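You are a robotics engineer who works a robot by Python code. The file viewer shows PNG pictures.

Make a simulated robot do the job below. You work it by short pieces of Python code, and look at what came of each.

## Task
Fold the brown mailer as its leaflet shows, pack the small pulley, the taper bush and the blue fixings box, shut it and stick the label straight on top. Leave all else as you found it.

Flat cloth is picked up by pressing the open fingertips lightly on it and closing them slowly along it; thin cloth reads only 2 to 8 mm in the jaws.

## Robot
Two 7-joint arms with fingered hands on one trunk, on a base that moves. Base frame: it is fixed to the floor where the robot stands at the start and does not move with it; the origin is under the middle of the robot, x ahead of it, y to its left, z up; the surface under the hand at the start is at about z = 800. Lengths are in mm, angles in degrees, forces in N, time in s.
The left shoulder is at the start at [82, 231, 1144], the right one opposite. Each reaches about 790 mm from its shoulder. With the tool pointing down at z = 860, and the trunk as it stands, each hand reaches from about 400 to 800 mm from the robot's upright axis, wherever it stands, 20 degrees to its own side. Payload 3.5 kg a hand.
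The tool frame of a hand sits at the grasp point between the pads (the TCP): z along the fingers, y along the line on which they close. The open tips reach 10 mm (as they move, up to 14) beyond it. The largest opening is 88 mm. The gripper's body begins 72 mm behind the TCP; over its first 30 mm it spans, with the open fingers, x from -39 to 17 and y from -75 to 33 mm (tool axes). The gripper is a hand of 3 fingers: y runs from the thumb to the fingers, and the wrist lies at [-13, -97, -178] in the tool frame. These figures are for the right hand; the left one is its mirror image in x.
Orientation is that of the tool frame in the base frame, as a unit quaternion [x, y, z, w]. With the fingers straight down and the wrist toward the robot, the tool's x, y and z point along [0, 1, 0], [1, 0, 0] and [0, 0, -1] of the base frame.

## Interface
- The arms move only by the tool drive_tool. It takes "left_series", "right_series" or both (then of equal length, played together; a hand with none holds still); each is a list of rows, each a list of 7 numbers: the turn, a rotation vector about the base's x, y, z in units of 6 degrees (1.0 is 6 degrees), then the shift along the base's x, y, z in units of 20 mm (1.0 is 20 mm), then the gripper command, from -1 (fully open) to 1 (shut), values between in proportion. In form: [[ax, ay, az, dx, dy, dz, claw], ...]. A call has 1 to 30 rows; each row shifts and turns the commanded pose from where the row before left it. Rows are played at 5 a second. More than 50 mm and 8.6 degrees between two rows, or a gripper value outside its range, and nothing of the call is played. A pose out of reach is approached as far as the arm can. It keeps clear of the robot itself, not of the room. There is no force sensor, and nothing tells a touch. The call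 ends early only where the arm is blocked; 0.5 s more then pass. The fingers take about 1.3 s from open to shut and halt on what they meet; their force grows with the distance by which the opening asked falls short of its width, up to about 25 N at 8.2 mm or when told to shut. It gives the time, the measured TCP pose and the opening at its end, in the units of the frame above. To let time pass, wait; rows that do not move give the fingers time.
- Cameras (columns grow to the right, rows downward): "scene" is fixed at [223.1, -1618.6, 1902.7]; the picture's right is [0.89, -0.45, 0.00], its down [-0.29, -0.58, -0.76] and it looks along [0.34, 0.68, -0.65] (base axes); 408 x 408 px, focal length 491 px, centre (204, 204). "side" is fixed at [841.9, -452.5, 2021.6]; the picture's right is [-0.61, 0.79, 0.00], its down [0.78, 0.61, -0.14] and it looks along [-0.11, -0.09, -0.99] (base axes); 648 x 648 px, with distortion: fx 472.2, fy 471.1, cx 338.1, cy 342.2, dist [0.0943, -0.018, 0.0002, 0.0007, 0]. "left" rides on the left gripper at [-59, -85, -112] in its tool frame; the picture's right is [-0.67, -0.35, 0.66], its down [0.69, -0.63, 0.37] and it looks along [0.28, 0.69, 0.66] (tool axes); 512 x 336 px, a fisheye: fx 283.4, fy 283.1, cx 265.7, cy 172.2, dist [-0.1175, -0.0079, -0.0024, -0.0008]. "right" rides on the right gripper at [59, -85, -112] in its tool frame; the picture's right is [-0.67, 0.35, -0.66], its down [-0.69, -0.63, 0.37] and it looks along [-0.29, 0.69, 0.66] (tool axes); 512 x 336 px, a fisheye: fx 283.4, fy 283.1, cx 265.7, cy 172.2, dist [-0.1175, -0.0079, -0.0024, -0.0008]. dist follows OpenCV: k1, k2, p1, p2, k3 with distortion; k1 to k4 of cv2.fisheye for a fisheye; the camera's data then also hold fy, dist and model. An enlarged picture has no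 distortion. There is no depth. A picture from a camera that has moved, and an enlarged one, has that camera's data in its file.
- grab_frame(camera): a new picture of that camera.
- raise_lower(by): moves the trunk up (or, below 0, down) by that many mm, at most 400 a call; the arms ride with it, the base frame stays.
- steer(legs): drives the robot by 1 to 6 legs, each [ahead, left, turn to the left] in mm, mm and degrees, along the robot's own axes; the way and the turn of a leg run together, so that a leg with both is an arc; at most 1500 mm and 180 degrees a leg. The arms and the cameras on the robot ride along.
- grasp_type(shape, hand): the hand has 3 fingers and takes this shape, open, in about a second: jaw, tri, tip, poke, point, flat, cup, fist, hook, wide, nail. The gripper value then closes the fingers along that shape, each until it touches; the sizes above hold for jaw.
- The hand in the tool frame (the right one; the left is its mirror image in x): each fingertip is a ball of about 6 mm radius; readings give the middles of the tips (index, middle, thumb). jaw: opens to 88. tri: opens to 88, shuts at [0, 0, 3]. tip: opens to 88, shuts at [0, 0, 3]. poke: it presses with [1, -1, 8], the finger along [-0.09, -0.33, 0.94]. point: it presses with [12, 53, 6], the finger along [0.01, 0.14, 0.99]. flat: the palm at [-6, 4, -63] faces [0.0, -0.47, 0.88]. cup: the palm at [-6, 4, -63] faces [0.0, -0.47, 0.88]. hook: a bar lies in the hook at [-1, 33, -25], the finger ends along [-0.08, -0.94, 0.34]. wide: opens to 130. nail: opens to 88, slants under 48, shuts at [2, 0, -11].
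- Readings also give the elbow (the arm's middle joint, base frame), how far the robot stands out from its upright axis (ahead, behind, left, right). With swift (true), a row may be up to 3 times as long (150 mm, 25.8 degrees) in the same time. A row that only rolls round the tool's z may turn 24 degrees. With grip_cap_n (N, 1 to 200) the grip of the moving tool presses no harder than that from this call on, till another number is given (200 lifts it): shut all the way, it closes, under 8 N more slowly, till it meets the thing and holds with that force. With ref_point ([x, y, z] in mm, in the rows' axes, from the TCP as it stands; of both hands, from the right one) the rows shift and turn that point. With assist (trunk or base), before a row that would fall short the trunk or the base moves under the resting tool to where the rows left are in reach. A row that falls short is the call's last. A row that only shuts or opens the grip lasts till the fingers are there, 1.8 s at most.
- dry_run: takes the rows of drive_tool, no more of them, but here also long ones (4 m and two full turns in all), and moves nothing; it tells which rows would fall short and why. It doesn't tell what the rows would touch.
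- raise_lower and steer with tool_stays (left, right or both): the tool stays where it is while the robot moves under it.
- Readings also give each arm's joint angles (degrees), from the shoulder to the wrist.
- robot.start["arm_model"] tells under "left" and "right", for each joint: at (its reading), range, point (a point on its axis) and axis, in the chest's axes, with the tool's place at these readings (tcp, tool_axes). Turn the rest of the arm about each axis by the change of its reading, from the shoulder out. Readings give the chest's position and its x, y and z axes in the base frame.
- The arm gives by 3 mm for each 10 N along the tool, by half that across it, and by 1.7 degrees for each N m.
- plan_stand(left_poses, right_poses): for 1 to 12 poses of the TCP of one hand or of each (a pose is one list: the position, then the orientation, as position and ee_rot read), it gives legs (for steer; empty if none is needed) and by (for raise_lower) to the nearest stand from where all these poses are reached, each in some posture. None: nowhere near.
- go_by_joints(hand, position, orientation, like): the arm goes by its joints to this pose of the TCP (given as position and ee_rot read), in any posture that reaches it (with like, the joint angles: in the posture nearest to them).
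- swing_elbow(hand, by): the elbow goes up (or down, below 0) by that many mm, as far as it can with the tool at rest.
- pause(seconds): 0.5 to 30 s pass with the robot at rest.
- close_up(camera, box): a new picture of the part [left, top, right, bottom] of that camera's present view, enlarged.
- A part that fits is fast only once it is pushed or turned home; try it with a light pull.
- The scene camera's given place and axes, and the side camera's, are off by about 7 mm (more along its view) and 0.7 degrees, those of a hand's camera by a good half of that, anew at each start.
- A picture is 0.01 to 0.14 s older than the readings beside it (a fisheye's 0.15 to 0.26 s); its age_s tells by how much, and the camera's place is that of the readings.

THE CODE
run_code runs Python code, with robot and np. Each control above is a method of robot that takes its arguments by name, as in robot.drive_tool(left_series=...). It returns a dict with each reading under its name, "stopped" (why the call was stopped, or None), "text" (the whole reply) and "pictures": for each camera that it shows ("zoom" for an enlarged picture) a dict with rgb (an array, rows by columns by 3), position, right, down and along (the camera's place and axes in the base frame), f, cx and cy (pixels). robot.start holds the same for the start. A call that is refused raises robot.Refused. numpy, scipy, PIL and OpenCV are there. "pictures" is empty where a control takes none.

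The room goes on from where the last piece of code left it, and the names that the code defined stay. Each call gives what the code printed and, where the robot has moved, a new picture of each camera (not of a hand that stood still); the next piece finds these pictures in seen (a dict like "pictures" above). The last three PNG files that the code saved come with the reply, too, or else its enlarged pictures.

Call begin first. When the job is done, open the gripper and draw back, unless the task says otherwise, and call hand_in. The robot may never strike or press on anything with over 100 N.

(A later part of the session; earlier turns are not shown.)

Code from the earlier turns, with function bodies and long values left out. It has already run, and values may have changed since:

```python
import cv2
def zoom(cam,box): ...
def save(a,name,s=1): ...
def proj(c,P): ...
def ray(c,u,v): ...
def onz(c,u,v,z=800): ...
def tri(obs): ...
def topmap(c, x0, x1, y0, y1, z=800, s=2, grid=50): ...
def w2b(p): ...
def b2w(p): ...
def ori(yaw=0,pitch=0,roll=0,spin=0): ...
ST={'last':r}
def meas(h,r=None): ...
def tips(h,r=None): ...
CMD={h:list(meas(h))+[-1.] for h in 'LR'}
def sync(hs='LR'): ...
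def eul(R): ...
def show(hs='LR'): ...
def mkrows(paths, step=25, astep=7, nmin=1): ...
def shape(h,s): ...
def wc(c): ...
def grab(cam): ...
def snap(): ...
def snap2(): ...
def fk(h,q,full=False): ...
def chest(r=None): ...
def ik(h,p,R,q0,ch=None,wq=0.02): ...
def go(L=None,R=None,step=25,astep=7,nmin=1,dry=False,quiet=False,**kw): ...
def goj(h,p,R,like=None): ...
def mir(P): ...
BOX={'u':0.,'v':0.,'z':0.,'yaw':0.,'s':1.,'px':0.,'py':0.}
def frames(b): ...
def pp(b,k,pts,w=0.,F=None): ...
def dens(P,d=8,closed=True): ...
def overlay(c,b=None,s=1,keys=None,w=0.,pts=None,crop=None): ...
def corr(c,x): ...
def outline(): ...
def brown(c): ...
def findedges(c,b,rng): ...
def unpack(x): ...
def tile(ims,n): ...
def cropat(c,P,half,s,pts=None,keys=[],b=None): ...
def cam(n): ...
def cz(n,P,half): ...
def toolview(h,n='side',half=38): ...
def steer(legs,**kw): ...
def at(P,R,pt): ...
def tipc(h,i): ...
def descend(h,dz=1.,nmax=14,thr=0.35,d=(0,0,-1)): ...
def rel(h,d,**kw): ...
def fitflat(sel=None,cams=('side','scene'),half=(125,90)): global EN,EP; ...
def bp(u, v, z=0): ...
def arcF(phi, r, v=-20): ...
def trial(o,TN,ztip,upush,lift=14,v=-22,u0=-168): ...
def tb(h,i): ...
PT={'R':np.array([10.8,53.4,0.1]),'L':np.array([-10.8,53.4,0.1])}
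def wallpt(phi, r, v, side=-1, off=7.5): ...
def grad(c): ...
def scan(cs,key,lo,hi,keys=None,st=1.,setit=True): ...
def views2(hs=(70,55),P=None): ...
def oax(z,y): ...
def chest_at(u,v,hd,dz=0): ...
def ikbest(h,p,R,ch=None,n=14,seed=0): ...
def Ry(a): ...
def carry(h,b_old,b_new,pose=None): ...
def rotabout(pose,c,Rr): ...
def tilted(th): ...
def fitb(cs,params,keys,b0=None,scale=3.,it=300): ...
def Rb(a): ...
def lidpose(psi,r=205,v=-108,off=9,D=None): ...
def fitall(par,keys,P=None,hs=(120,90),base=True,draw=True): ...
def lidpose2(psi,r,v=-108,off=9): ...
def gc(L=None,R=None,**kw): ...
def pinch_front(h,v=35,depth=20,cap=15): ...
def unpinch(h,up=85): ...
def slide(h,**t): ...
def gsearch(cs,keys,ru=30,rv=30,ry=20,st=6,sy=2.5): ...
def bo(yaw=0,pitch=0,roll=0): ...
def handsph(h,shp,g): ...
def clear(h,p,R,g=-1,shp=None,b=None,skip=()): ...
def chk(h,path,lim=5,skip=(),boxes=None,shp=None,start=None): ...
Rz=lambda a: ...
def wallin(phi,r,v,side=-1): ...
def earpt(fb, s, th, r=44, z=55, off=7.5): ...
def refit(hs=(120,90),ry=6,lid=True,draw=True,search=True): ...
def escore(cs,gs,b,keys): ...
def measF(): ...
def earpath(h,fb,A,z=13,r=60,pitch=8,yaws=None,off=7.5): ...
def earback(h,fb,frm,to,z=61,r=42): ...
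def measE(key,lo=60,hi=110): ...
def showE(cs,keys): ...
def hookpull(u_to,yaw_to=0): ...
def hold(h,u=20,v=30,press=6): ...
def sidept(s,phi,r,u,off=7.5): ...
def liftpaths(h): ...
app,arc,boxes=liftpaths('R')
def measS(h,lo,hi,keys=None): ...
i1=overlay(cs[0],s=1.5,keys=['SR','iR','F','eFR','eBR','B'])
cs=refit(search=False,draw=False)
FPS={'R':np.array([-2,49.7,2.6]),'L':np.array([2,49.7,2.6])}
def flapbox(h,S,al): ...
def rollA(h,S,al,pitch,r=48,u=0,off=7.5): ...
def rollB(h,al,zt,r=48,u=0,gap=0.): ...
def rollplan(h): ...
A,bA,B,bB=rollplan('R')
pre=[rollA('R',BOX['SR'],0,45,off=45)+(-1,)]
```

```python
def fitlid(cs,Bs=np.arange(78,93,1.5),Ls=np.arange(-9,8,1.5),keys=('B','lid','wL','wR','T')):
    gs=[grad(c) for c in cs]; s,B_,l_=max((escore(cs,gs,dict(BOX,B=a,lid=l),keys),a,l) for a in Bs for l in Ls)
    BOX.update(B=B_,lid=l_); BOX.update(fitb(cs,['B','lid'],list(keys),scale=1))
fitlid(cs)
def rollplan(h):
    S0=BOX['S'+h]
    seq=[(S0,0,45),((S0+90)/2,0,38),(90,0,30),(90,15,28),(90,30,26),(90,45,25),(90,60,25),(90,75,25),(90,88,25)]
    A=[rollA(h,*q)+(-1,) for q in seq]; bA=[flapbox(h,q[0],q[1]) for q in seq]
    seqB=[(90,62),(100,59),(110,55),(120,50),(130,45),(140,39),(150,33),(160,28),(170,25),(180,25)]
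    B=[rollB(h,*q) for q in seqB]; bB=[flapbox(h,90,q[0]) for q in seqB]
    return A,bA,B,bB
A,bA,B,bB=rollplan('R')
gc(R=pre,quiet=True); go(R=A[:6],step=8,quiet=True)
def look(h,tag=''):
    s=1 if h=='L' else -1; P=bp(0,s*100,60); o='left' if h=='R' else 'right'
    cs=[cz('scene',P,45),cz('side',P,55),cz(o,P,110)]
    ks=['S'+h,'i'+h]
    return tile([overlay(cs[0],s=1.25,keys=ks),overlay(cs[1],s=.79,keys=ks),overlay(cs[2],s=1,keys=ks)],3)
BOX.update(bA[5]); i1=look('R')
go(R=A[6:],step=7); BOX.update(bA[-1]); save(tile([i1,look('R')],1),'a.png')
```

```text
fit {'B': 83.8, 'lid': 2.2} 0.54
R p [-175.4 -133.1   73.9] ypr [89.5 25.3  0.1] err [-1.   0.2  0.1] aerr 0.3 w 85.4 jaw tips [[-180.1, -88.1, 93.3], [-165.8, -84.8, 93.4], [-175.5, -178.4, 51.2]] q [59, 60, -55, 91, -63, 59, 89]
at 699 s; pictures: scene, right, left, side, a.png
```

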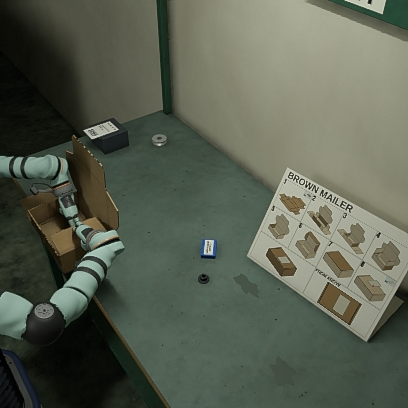

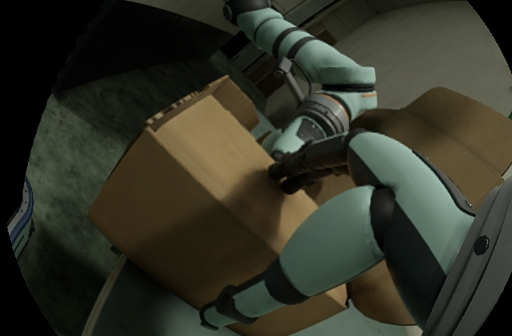

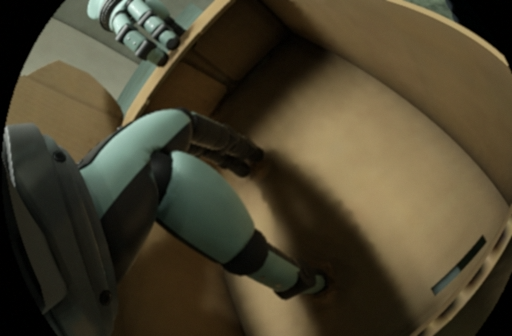

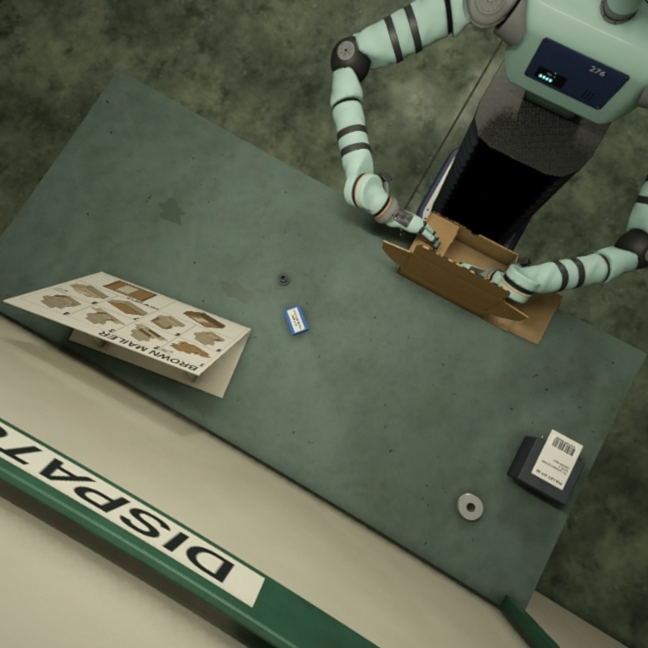

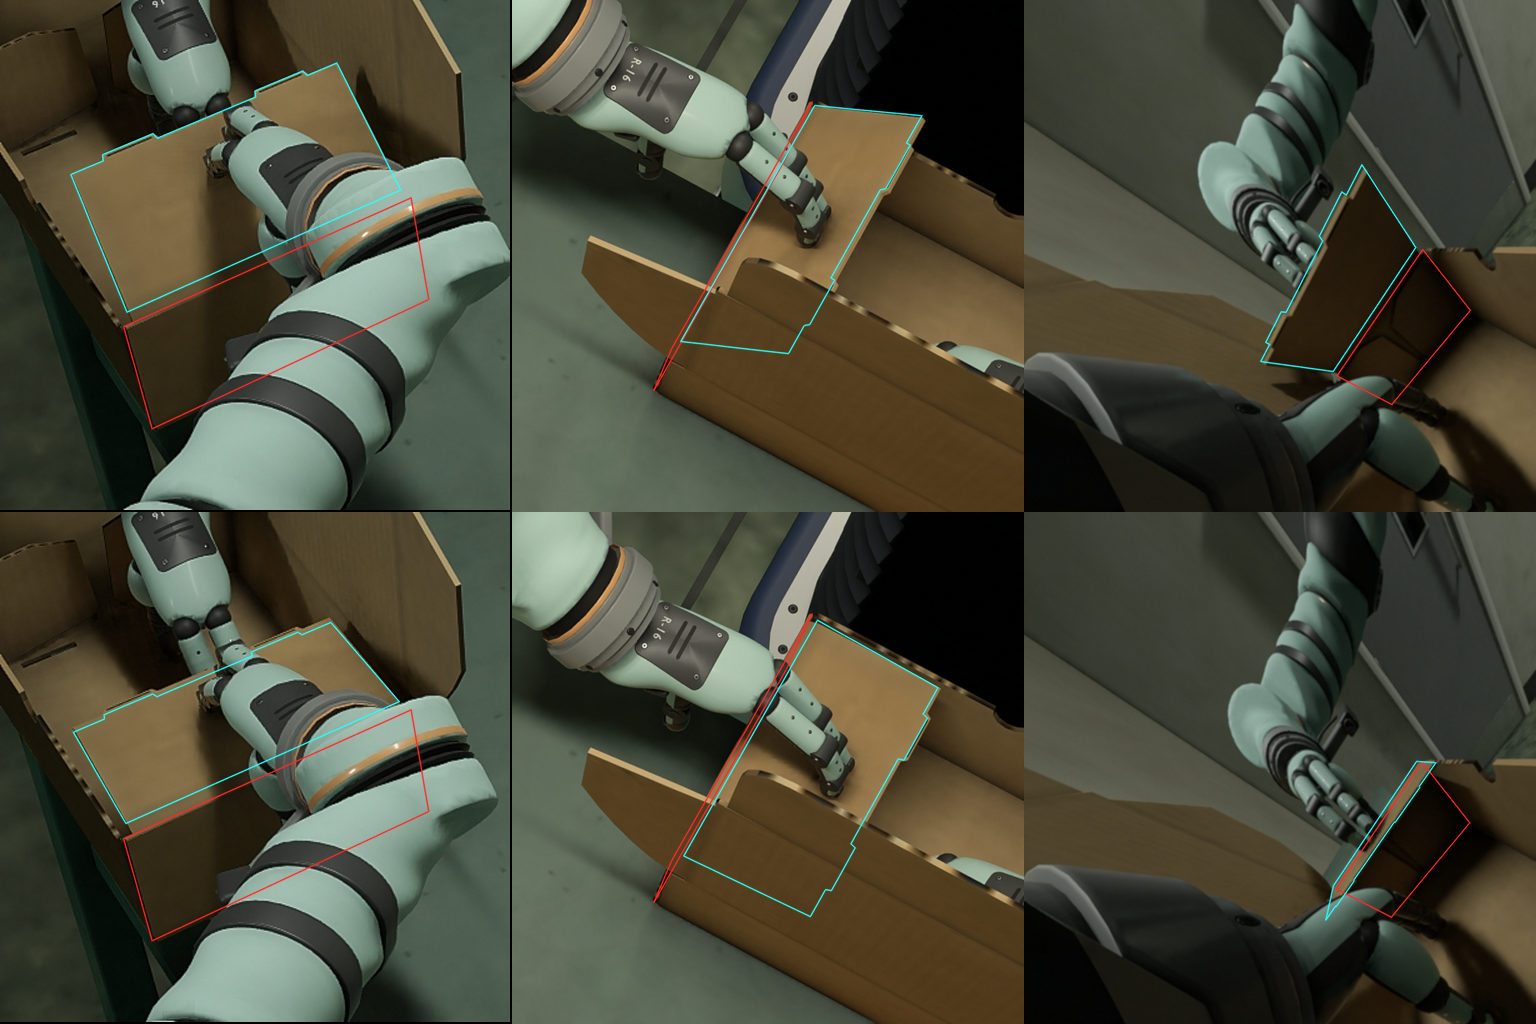

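```python
rel('L',[-13,0,0],step=4,quiet=True)
go(R=B[:1],step=3,quiet=True)
go(R=B[1:6],step=3); BOX.update(bB[5]); i1=look('R')
cs=[cz('side',bp(20,0,110),120),cz('scene',bp(20,0,110),90)]; fitlid(cs); print(measF()[0])
save(i1,'a.png')
```

```text
R p [-172.2 -121.8   46.7] ypr [89.6 10.9  0. ] err [0.2 0.4 0.5] aerr 0.1 w 36.9 jaw tips [[-177.8, -97.5, 49.0], [-162.5, -96.9, 47.6], [-172.5, -144.5, 40.3]] q [68, 58, -67, 92, -76, 56, 104]
fit {'B': 84.8, 'lid': 1.6} 0.521
85.0
at 708 s; pictures: scene, right, left, side, a.png
```

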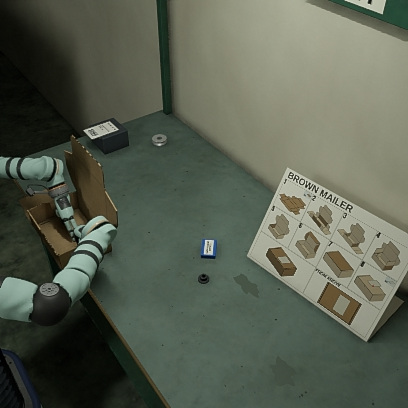

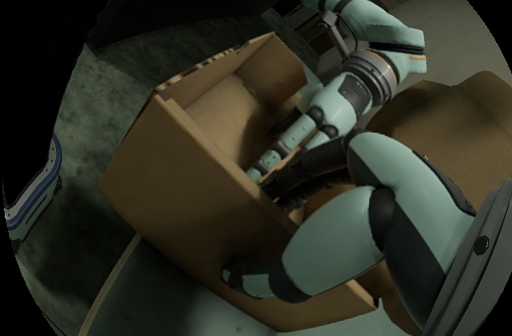

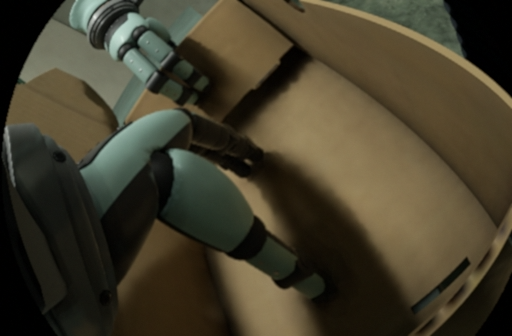

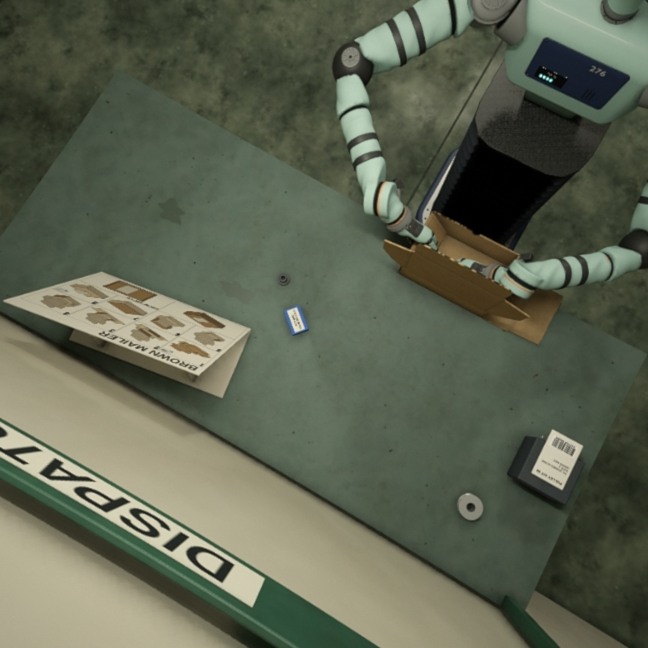

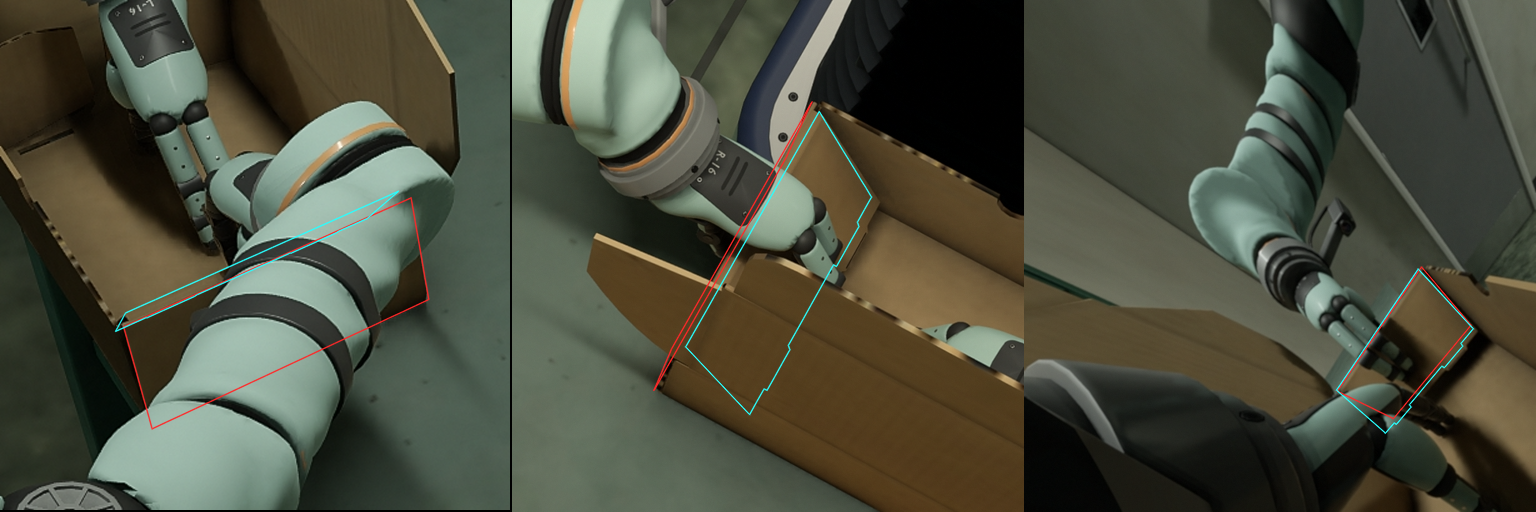

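```python
go(R=B[6:],step=3); BOX.update(bB[-1])
go(R=(None,None,1),grip_cap_n=200); robot.pause(seconds=0.5)
def slotview(h):
    s=1 if h=='L' else -1; o='left' if h=='R' else 'right'
    return tile([cz(o,bp(-41,s*116,8),32)['rgb'],cz(o,bp(0,s*116,30),85)['rgb'],cz('side',bp(-20,s*116,40),40)['rgb'][::1,::1][68:580,68:580]],3)
im=slotview('R'); save((255*(im/255.)**0.65).astype(np.uint8),'a.png')
```

```text
R p [-172.3 -132.7   36.1] ypr [89.7 14.7 -0. ] err [0.1 4.  6.1] aerr 0.4 w 23.6 jaw tips [[-176.3, -115.8, 38.6], [-163.2, -116.1, 38.7], [-172.5, -144.2, 33.1]] q [64, 58, -64, 90, -71, 57, 96]
R p [-172.3 -132.8   36.2] ypr [89.7 14.9 -0. ] err [0.1 3.9 6.2] aerr 0.5 w 23.3 jaw tips [[-176.3, -115.9, 38.7], [-163.2, -116.2, 38.9], [-171.9, -144.3, 32.2]] q [64, 58, -64, 90, -71, 57, 96]
at 711 s; pictures: scene, right, side, a.png
```

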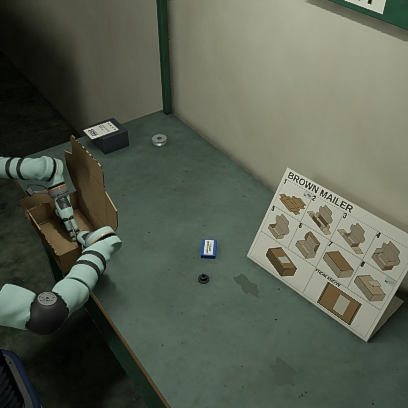

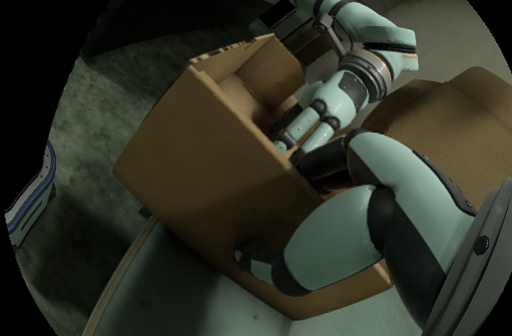

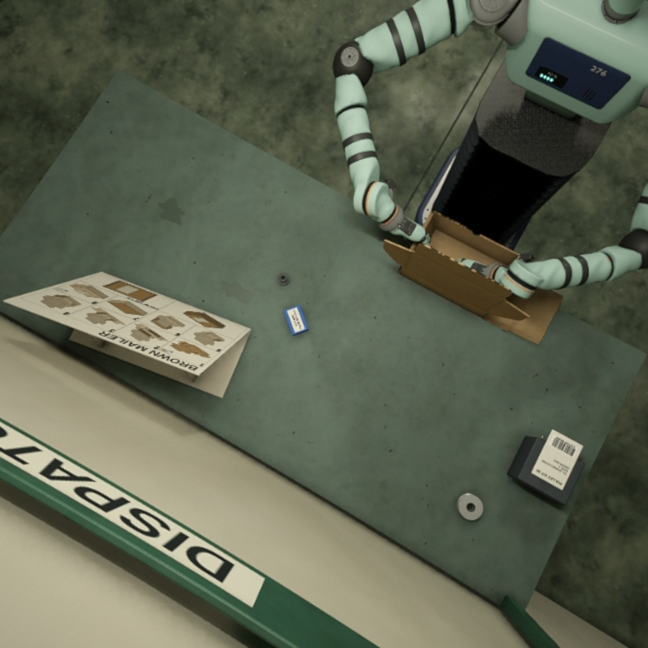

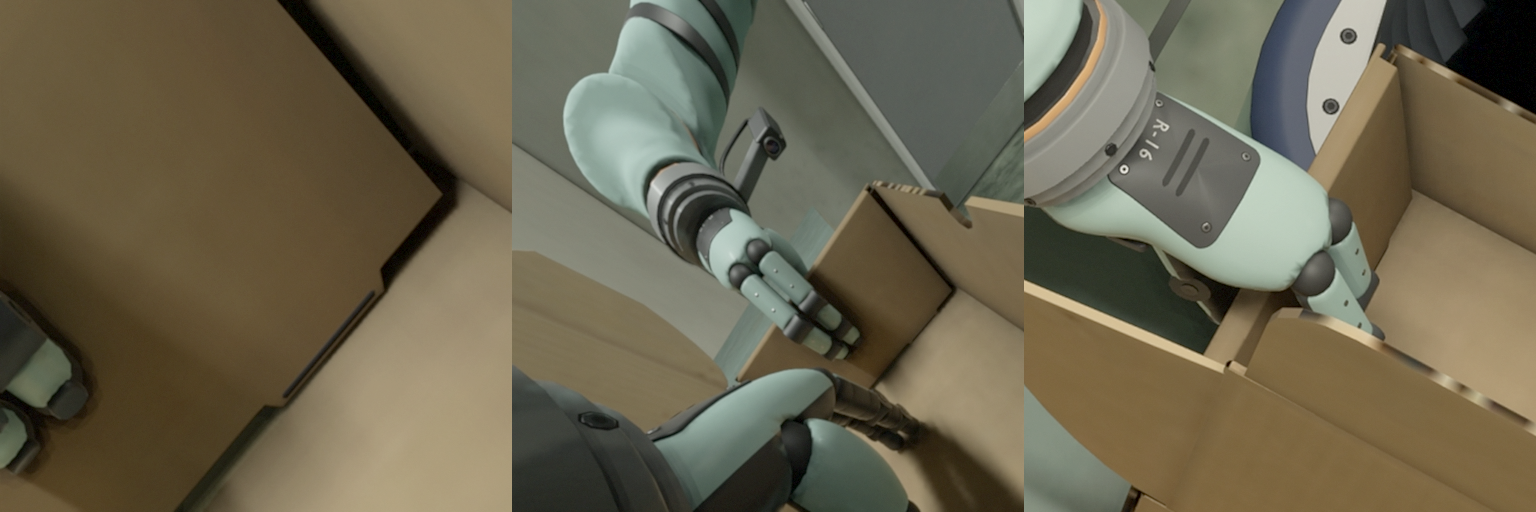

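```python
sync('R'); go(R=(None,None,0.2),quiet=True)
def sq(h,pitch,z=32,v=117.5,g=0.2,u=0):
    s=1 if h=='L' else -1; return (bp(u,s*v,z),bo(-s*90,pitch),g)
b180=flapbox('R',90,180)
for pt in (5,0,-5,-10,-15):
    p,R,g=sq('R',pt,v=119.3); print(pt,{k[0]+'/'+k[1]:round(float(v),1) for k,v in clear('R',p,R,0.79,b=b180).items() if v<2.5 and k[1][0] in 'Sir'})
gc(R=[sq('R',-8,z=36,v=112)],step=3,astep=4)
go(R=[sq('R',-8,z=33,v=116.5,g=0.6)],step=1.5); go(R=[sq('R',-8,z=33,v=119,g=1)],step=1.2); robot.pause(seconds=0.7)
im=slotview('R'); save((255*(im/255.)**0.65).astype(np.uint8),'a.png')
```

```text
5 {'thtip/SR': -0.9, 'ix2/SR': -0.5, 'ixtip/SR': 0.0, 'ix1/rR': -0.0, 'ix1/iR': -3.9, 'ix2/iR': -6.5, 'ixtip/iR': -6.0, 'mdtip/iR': 0.2}
0 {'thtip/SR': -0.6, 'ix2/SR': 0.8, 'ixtip/SR': 1.3, 'ix1/iR': -0.8, 'ix2/iR': -5.7, 'ixtip/iR': -5.2, 'mdtip/iR': -0.0}
-5 {'thtip/SR': -0.4, 'ix2/SR': 2.0, 'ixtip/SR': 2.5, 'ix1/iR': 2.2, 'ix2/iR': -4.5, 'ixtip/iR': -4.0, 'mdtip/iR': -0.3}
-10 {'th2/SR': 1.1, 'thtip/SR': -0.2, 'ix2/iR': -3.4, 'ixtip/iR': -2.9, 'mdtip/iR': -0.7}
-15 {'th1/SR': -1.4, 'th2/SR': -0.8, 'thtip/SR': -0.2, 'th1/rR': -0.1, 'ix2/iR': -2.3, 'ixtip/iR': -1.8, 'mdtip/iR': -1.2}
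R p [-172.9 -129.9   30.5] ypr [89.6 -8.3  0.4] err [-0.5 -1.2 -5.5] aerr 0.5 w 34.8 jaw tips [[-176.6, -109.2, 24.8], [-164.6, -107.0, 25.6], [-172.7, -147.1, 32.6]] q [80, 54, -79, 93, -92, 62, 121]
R p [-171.4 -135.7   28.5] ypr [89.6 -8.3  0.2] err [ 1.  -2.4 -4.5] aerr 0.4 w 21.8 jaw tips [[-175.1, -121.0, 24.5], [-161.2, -120.6, 24.7], [-171.1, -145.1, 29.8]] q [80, 55, -79, 93, -92, 62, 120]
R p [-170.2 -138.7   28.3] ypr [89.2 -8.3 -0. ] err [ 2.2 -3.  -4.7] aerr 0.6 w 11.5 jaw tips [[-181.2, -130.8, 24.8], [-162.2, -128.7, 24.7], [-172.1, -145.4, 29.6]] q [80, 55, -79, 93, -92, 62, 120]
at 722 s; pictures: scene, right, left, side, a.png
```

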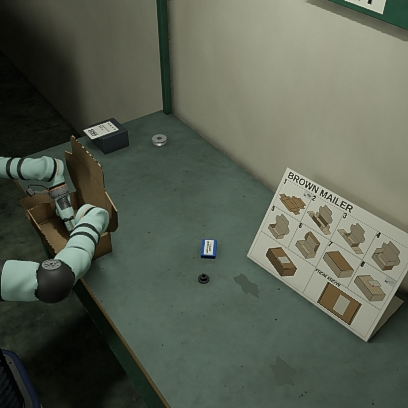

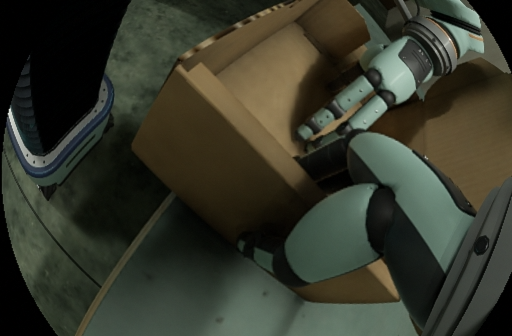

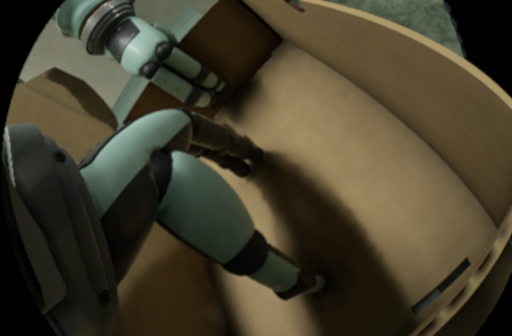

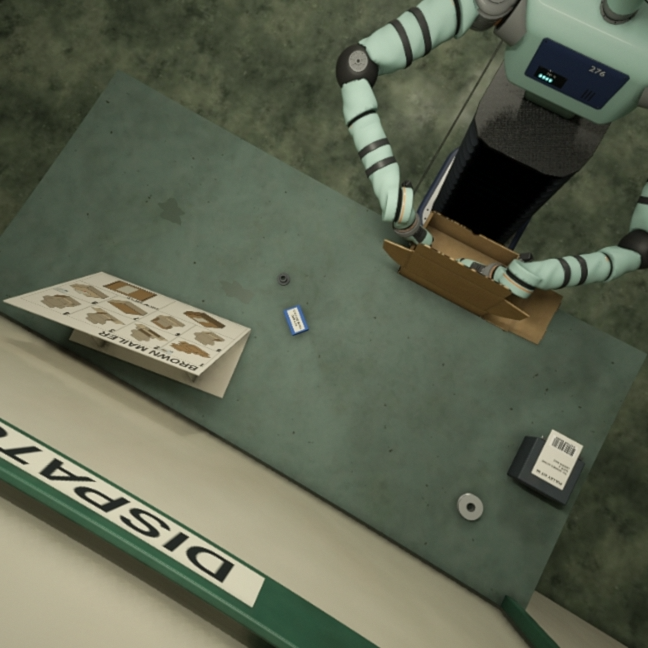

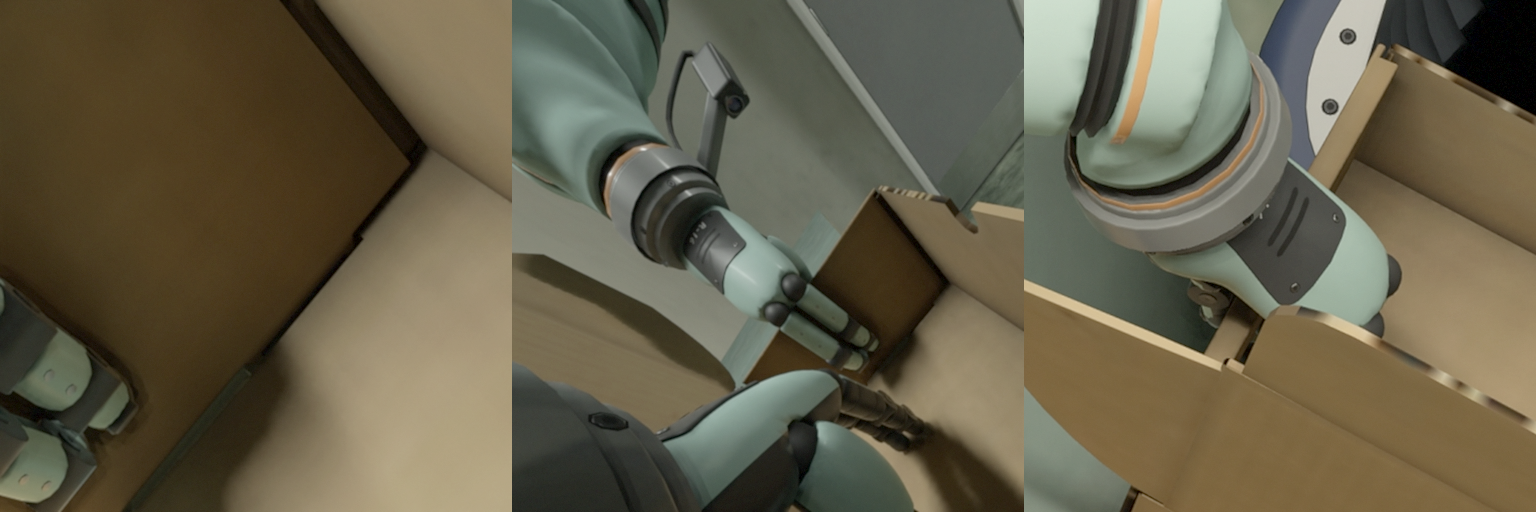

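```python
CMD['R'][0]=CMD['R'][0]-np.array([0.1,3.9,6.2])
go(R=(None,None,0.2),quiet=True); robot.pause(seconds=0.7)
gc(R=[(CMD['R'][0]+[0,0,80],),(bp(-10,-200,140),bo(80,0),-1)],step=15)
robot.pause(seconds=1.5)
def slotview2(h):
    s=1 if h=='L' else -1; o='left' if h=='R' else 'right'
    im=tile([cz(o,bp(-30,s*116,15),45)['rgb'],cv2.resize(cz('side',bp(-20,s*116,40),40)['rgb'],(512,512)),cv2.resize(cz('scene',bp(0,s*116,40),36)['rgb'],(512,512))],3)
    return (255*(im/255.)**0.65).astype(np.uint8)
save(slotview2('R'),'a.png')
```

```text
R p [-180.7 -217.   139.7] ypr [79.9 -0.5  0.1] err [ 2.2 -0.3 -0.3] aerr 0.5 w 82.7 jaw tips [[-176.4, -168.5, 136.4], [-161.9, -170.0, 135.9], [-189.6, -265.1, 137.7]] q [79, 76, -69, 103, -80, 65, 118]
at 735 s; pictures: scene, right, left, side, a.png
```

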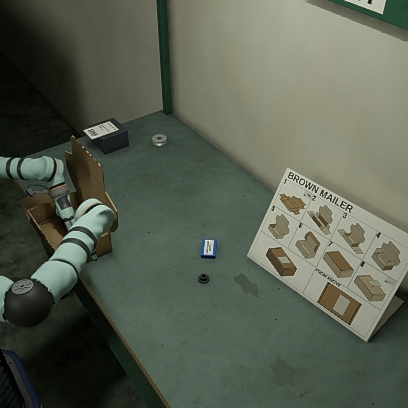

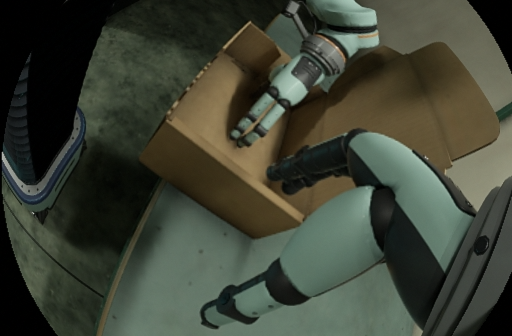

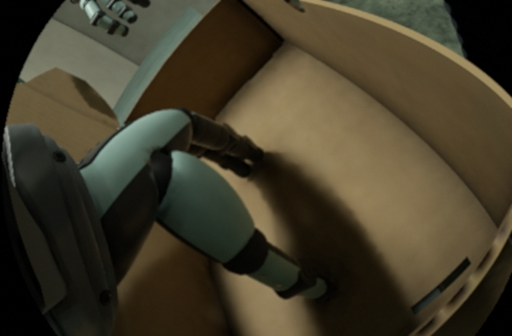

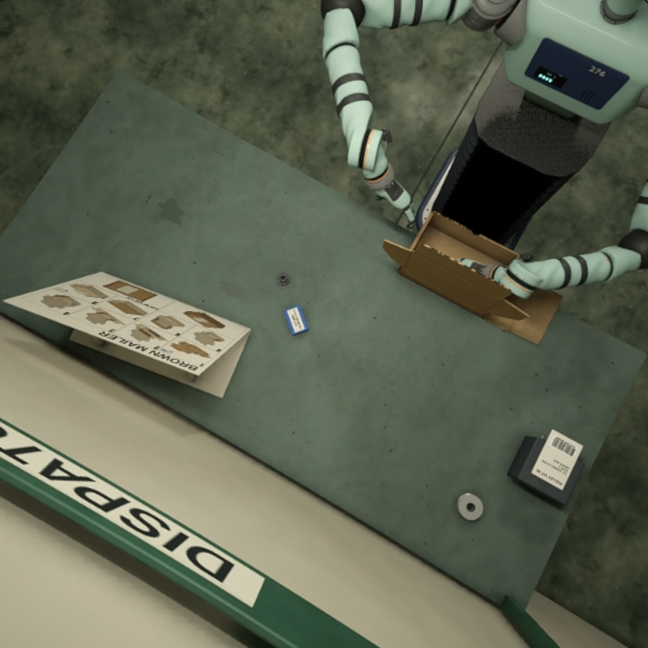

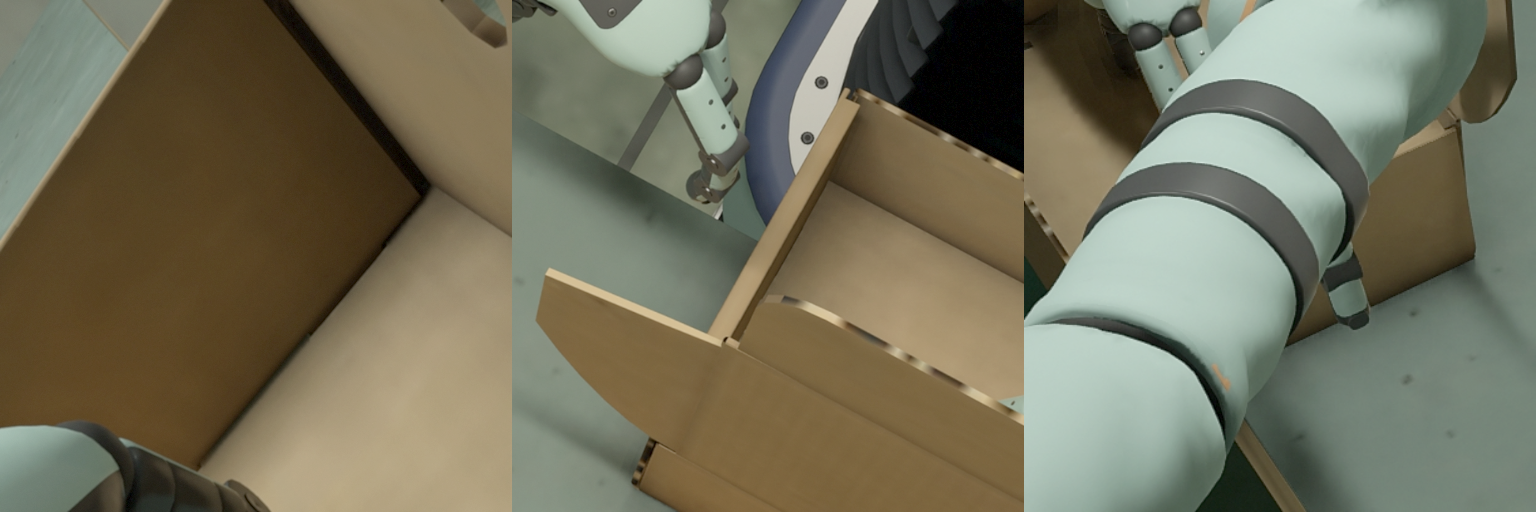

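```python
BOX.update(SR=89.5,rR=90,iR=90,eFR=90,eBR=90)
gc(L=[(bp(0,30,10),),(bp(-10,35,135),),(bp(-30,240,135),bo(-70))],step=15,quiet=True)
BK=['base','SL','iL','SR']
cs=refit(search=False,lid=False,draw=False); fitlid(cs)
hold('R',u=8); shape('L','point')
cs=refit(search=False,lid=False,draw=False); fitlid(cs)
app,arc,boxes=liftpaths('L'); chk('L',app); go(L=app+arc,dry=True,step=45,astep=8)
save(tile([overlay(cs[0],s=1.2),overlay(cs[1],s=1.9)],2),'a.png')
```

```text
fit {'u': -171.7, 'v': -17.0, 'yaw': 0.1} 0.548
F 85.5
fit {'B': 85.0, 'lid': 1.5} 0.56
near R {}
R p [-164.1  -44.9   12.9] ypr [90.6  0.3 -0. ] err [-0.3  2.1  6.9] aerr 0.6 w 86.5 jaw tips [[-168.8, 3.6, 10.3], [-155.4, 5.9, 10.5], [-163.4, -95.4, 11.6]] q [77, 42, -76, 85, -91, 56, 121]
fit {'u': -171.0, 'v': -15.9, 'yaw': 0.3} 0.565
F 85.5
fit {'B': 85.2, 'lid': 1.4} 0.548
near L {}
26 ['every row is in reach']
at 763 s; pictures: scene, right, left, side, a.png
```

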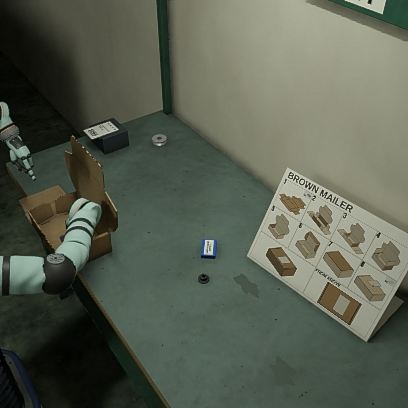

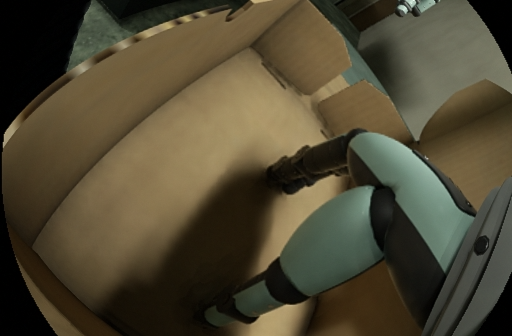

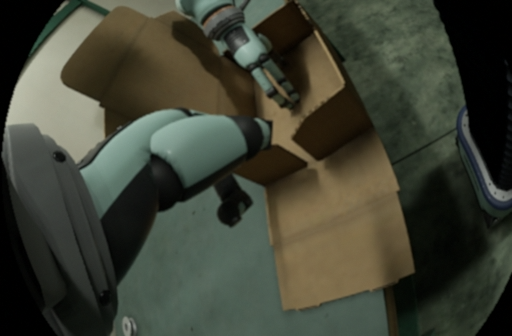

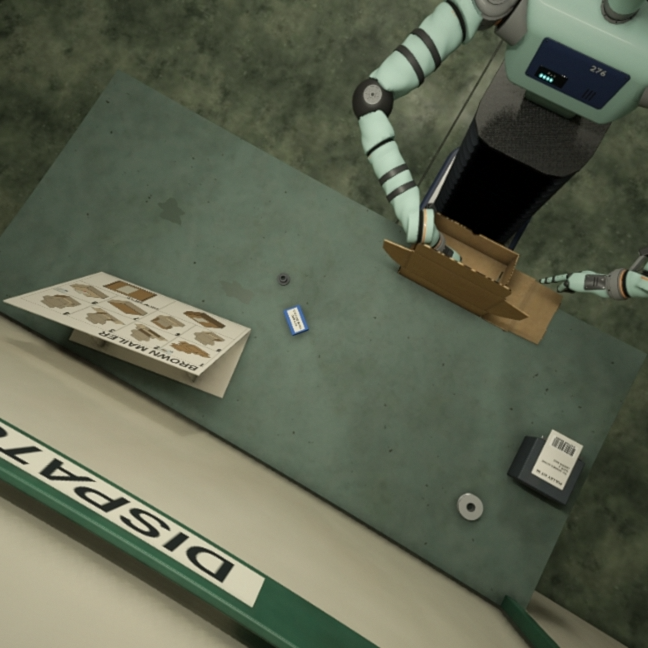

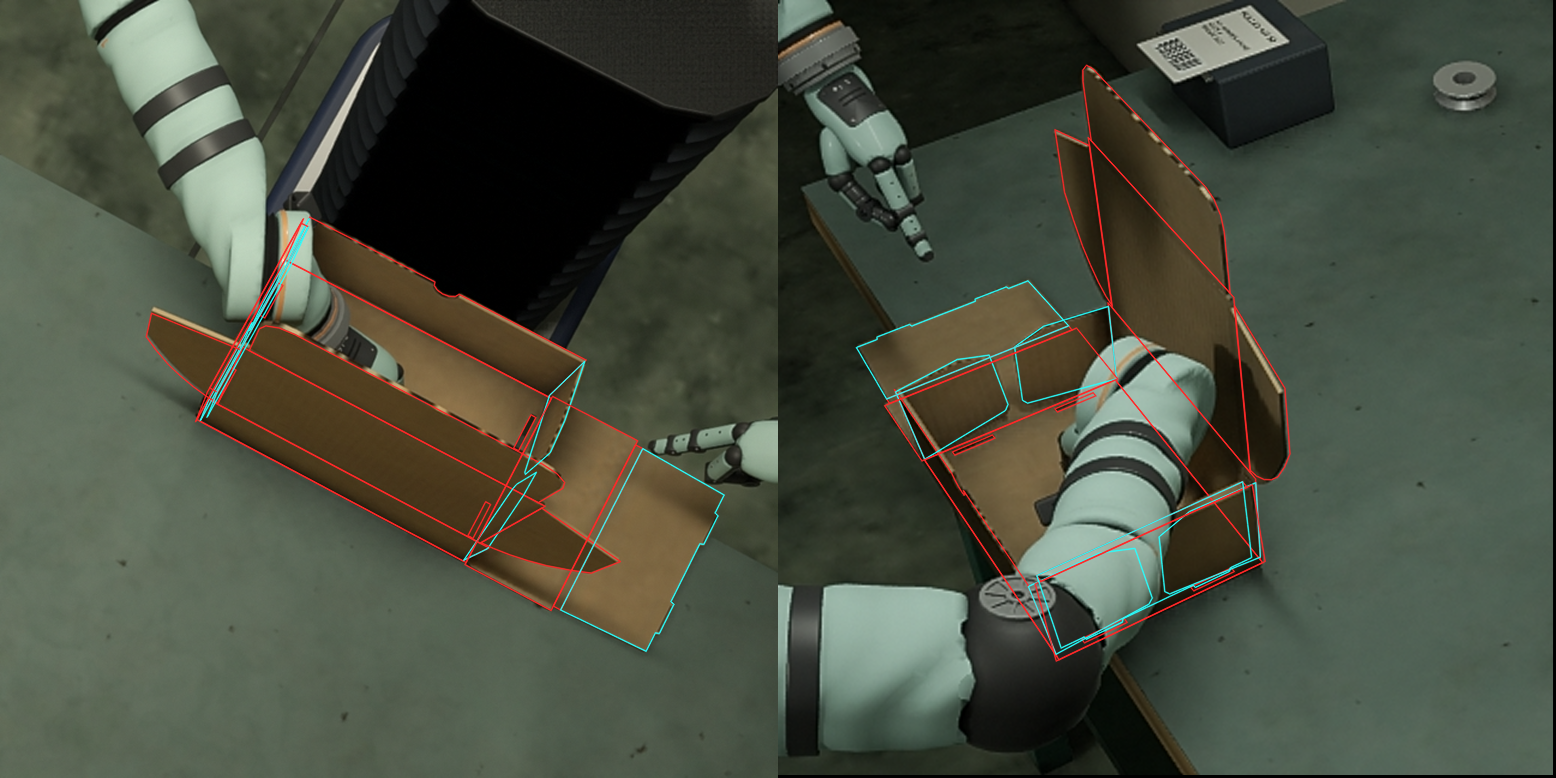

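```python
print(ST['last']['left_fingertips'])
if abs(tipc('L',2)[1]-25)>6:
    shape('L','jaw'); shape('L','point'); ST['last']=robot.pause(seconds=0.6); print(ST['last']['left_fingertips'])
go(L=app,quiet=True); print(ST['last']['left_fingertips']); go(L=arc[:6],step=8,quiet=True)
cs=measS('L',20,70); i1=overlay(cs[0],s=1.3,keys=['SL','iL'])
if BOX['SL']>38:
    go(L=arc[6:],step=7); cs=measS('L',50,100)
save(tile([i1,overlay(cs[0],s=1.3,keys=['SL','iL']),overlay(cs[1],s=.82,keys=['SL','iL'])],3),'a.png')
```

```text
[[-11.9, 53.2, -0.3], [7.3, -5.7, -42.8], [-15.9, 28.8, -23.5]]
[[-10.8, 49.8, 1.3], [7.8, -6.1, -47.7], [-14.4, 26.2, -21.8]]
S 50.0
L p [-228.9  131.    10.7] ypr [-11.6  66.2   0. ] err [ 0.   2.1 -1.1] aerr 0.2 w 80.7 point tips [[-210.6, 114.7, 57.5], [-272.5, 147.9, 24.4], [-240.9, 118.8, 43.5]] q [-11, 9, -18, 112, 19, 18, -26]
S 89.0
at 772 s; pictures: scene, left, side, a.png
```

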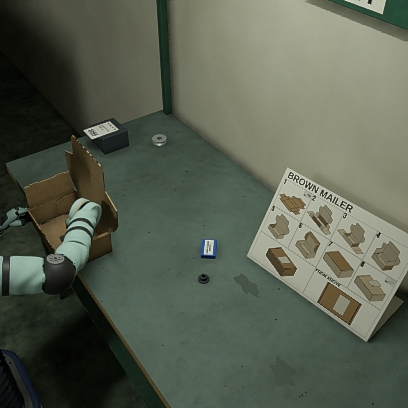

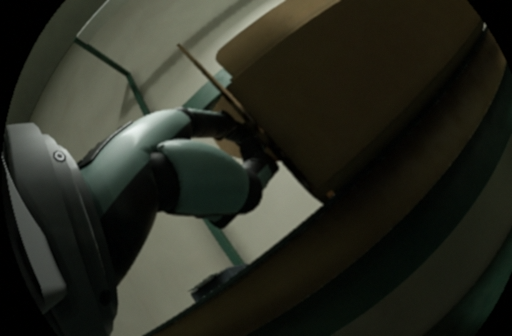

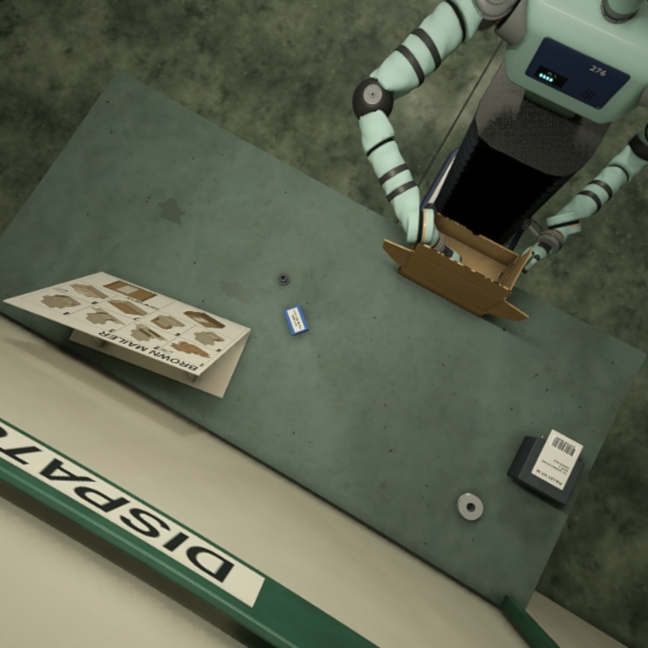

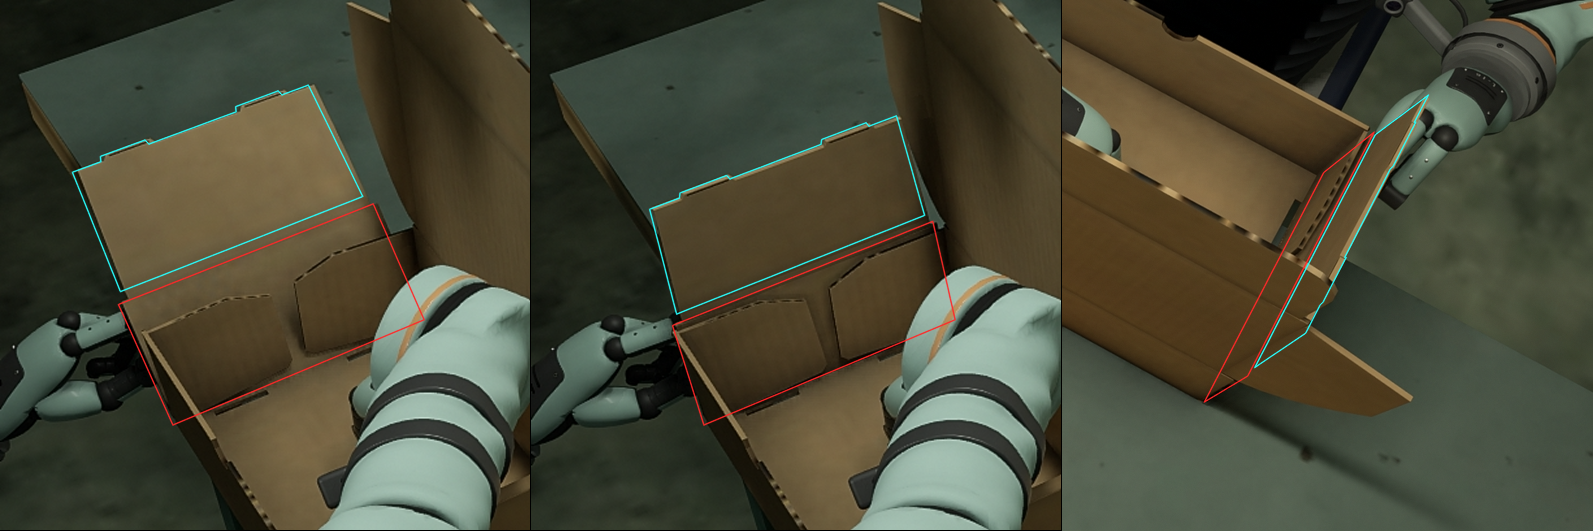

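```python
BOX.update(eFL=90,eBL=90)
go(L=[arc[7],arc[5],arc[3]],step=10,quiet=True)
gc(L=[at(bp(-90,230,20),bo(-20,62),PT['L']),at(bp(-120,310,70),bo(-40,50),PT['L'])],quiet=True)
shape('L','jaw'); cs=measS('L',40,80)
def rollplan(h):
    S0=BOX['S'+h]
    seq=[(S0,0,45),((S0+90)/2,0,38),(90,0,30),(90,15,28),(90,30,26),(90,45,25),(90,60,25),(90,75,25),(90,88,25)]
    A=[rollA(h,*q)+(-1,) for q in seq]; bA=[flapbox(h,q[0],q[1]) for q in seq]
    seqB=[(90,62),(100,59),(110,56),(120,52),(130,49),(140,46),(150,43),(160,40)]
    B=[rollB(h,*q) for q in seqB]; bB=[flapbox(h,90,q[0]) for q in seqB]
    return A,bA,B,bB
A,bA,B,bB=rollplan('L'); print([(round(eul(q[1])[1]),round(q[2],2)) for q in B])
pre=[rollA('L',BOX['SL'],0,45,off=45)+(-1,)]; chk('L',pre); chk('L',B,boxes=bB,lim=0)
gc(L=pre,quiet=True); gc(L=A[:6],step=8,quiet=True); go(L=A[6:],step=7,quiet=True); BOX.update(bA[-1]); i1=look('L')
go(L=B[:1],step=3,quiet=True); go(L=B[1:6],step=3); BOX.update(bB[5])
save(tile([i1,look('L')],1),'a.png',0.8)
```

```text
S 51.0
[(25, -0.24), (20, -0.21), (16, -0.16), (12, -0.09), (7, 0.01), (3, 0.13), (-1, 0.27), (-4, 0.42)]
near L {'thtip/table': (-4, 0)}
near L {'thtip/SL': (0, 7), 'ixtip/iL': (-1, 4), 'mdtip/iL': (-1, 0)}
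L p [-170.2   89.1   49.8] ypr [-89.5   3.3  -0. ] err [ 1.4 -0.2  0. ] aerr 0.2 w 36.1 jaw tips [[-175.9, 66.2, 47.9], [-161.0, 64.8, 48.6], [-170.8, 112.8, 46.3]] q [84, 58, -85, 94, -71, 49, 112]
at 792 s; pictures: scene, left, side, a.png
```

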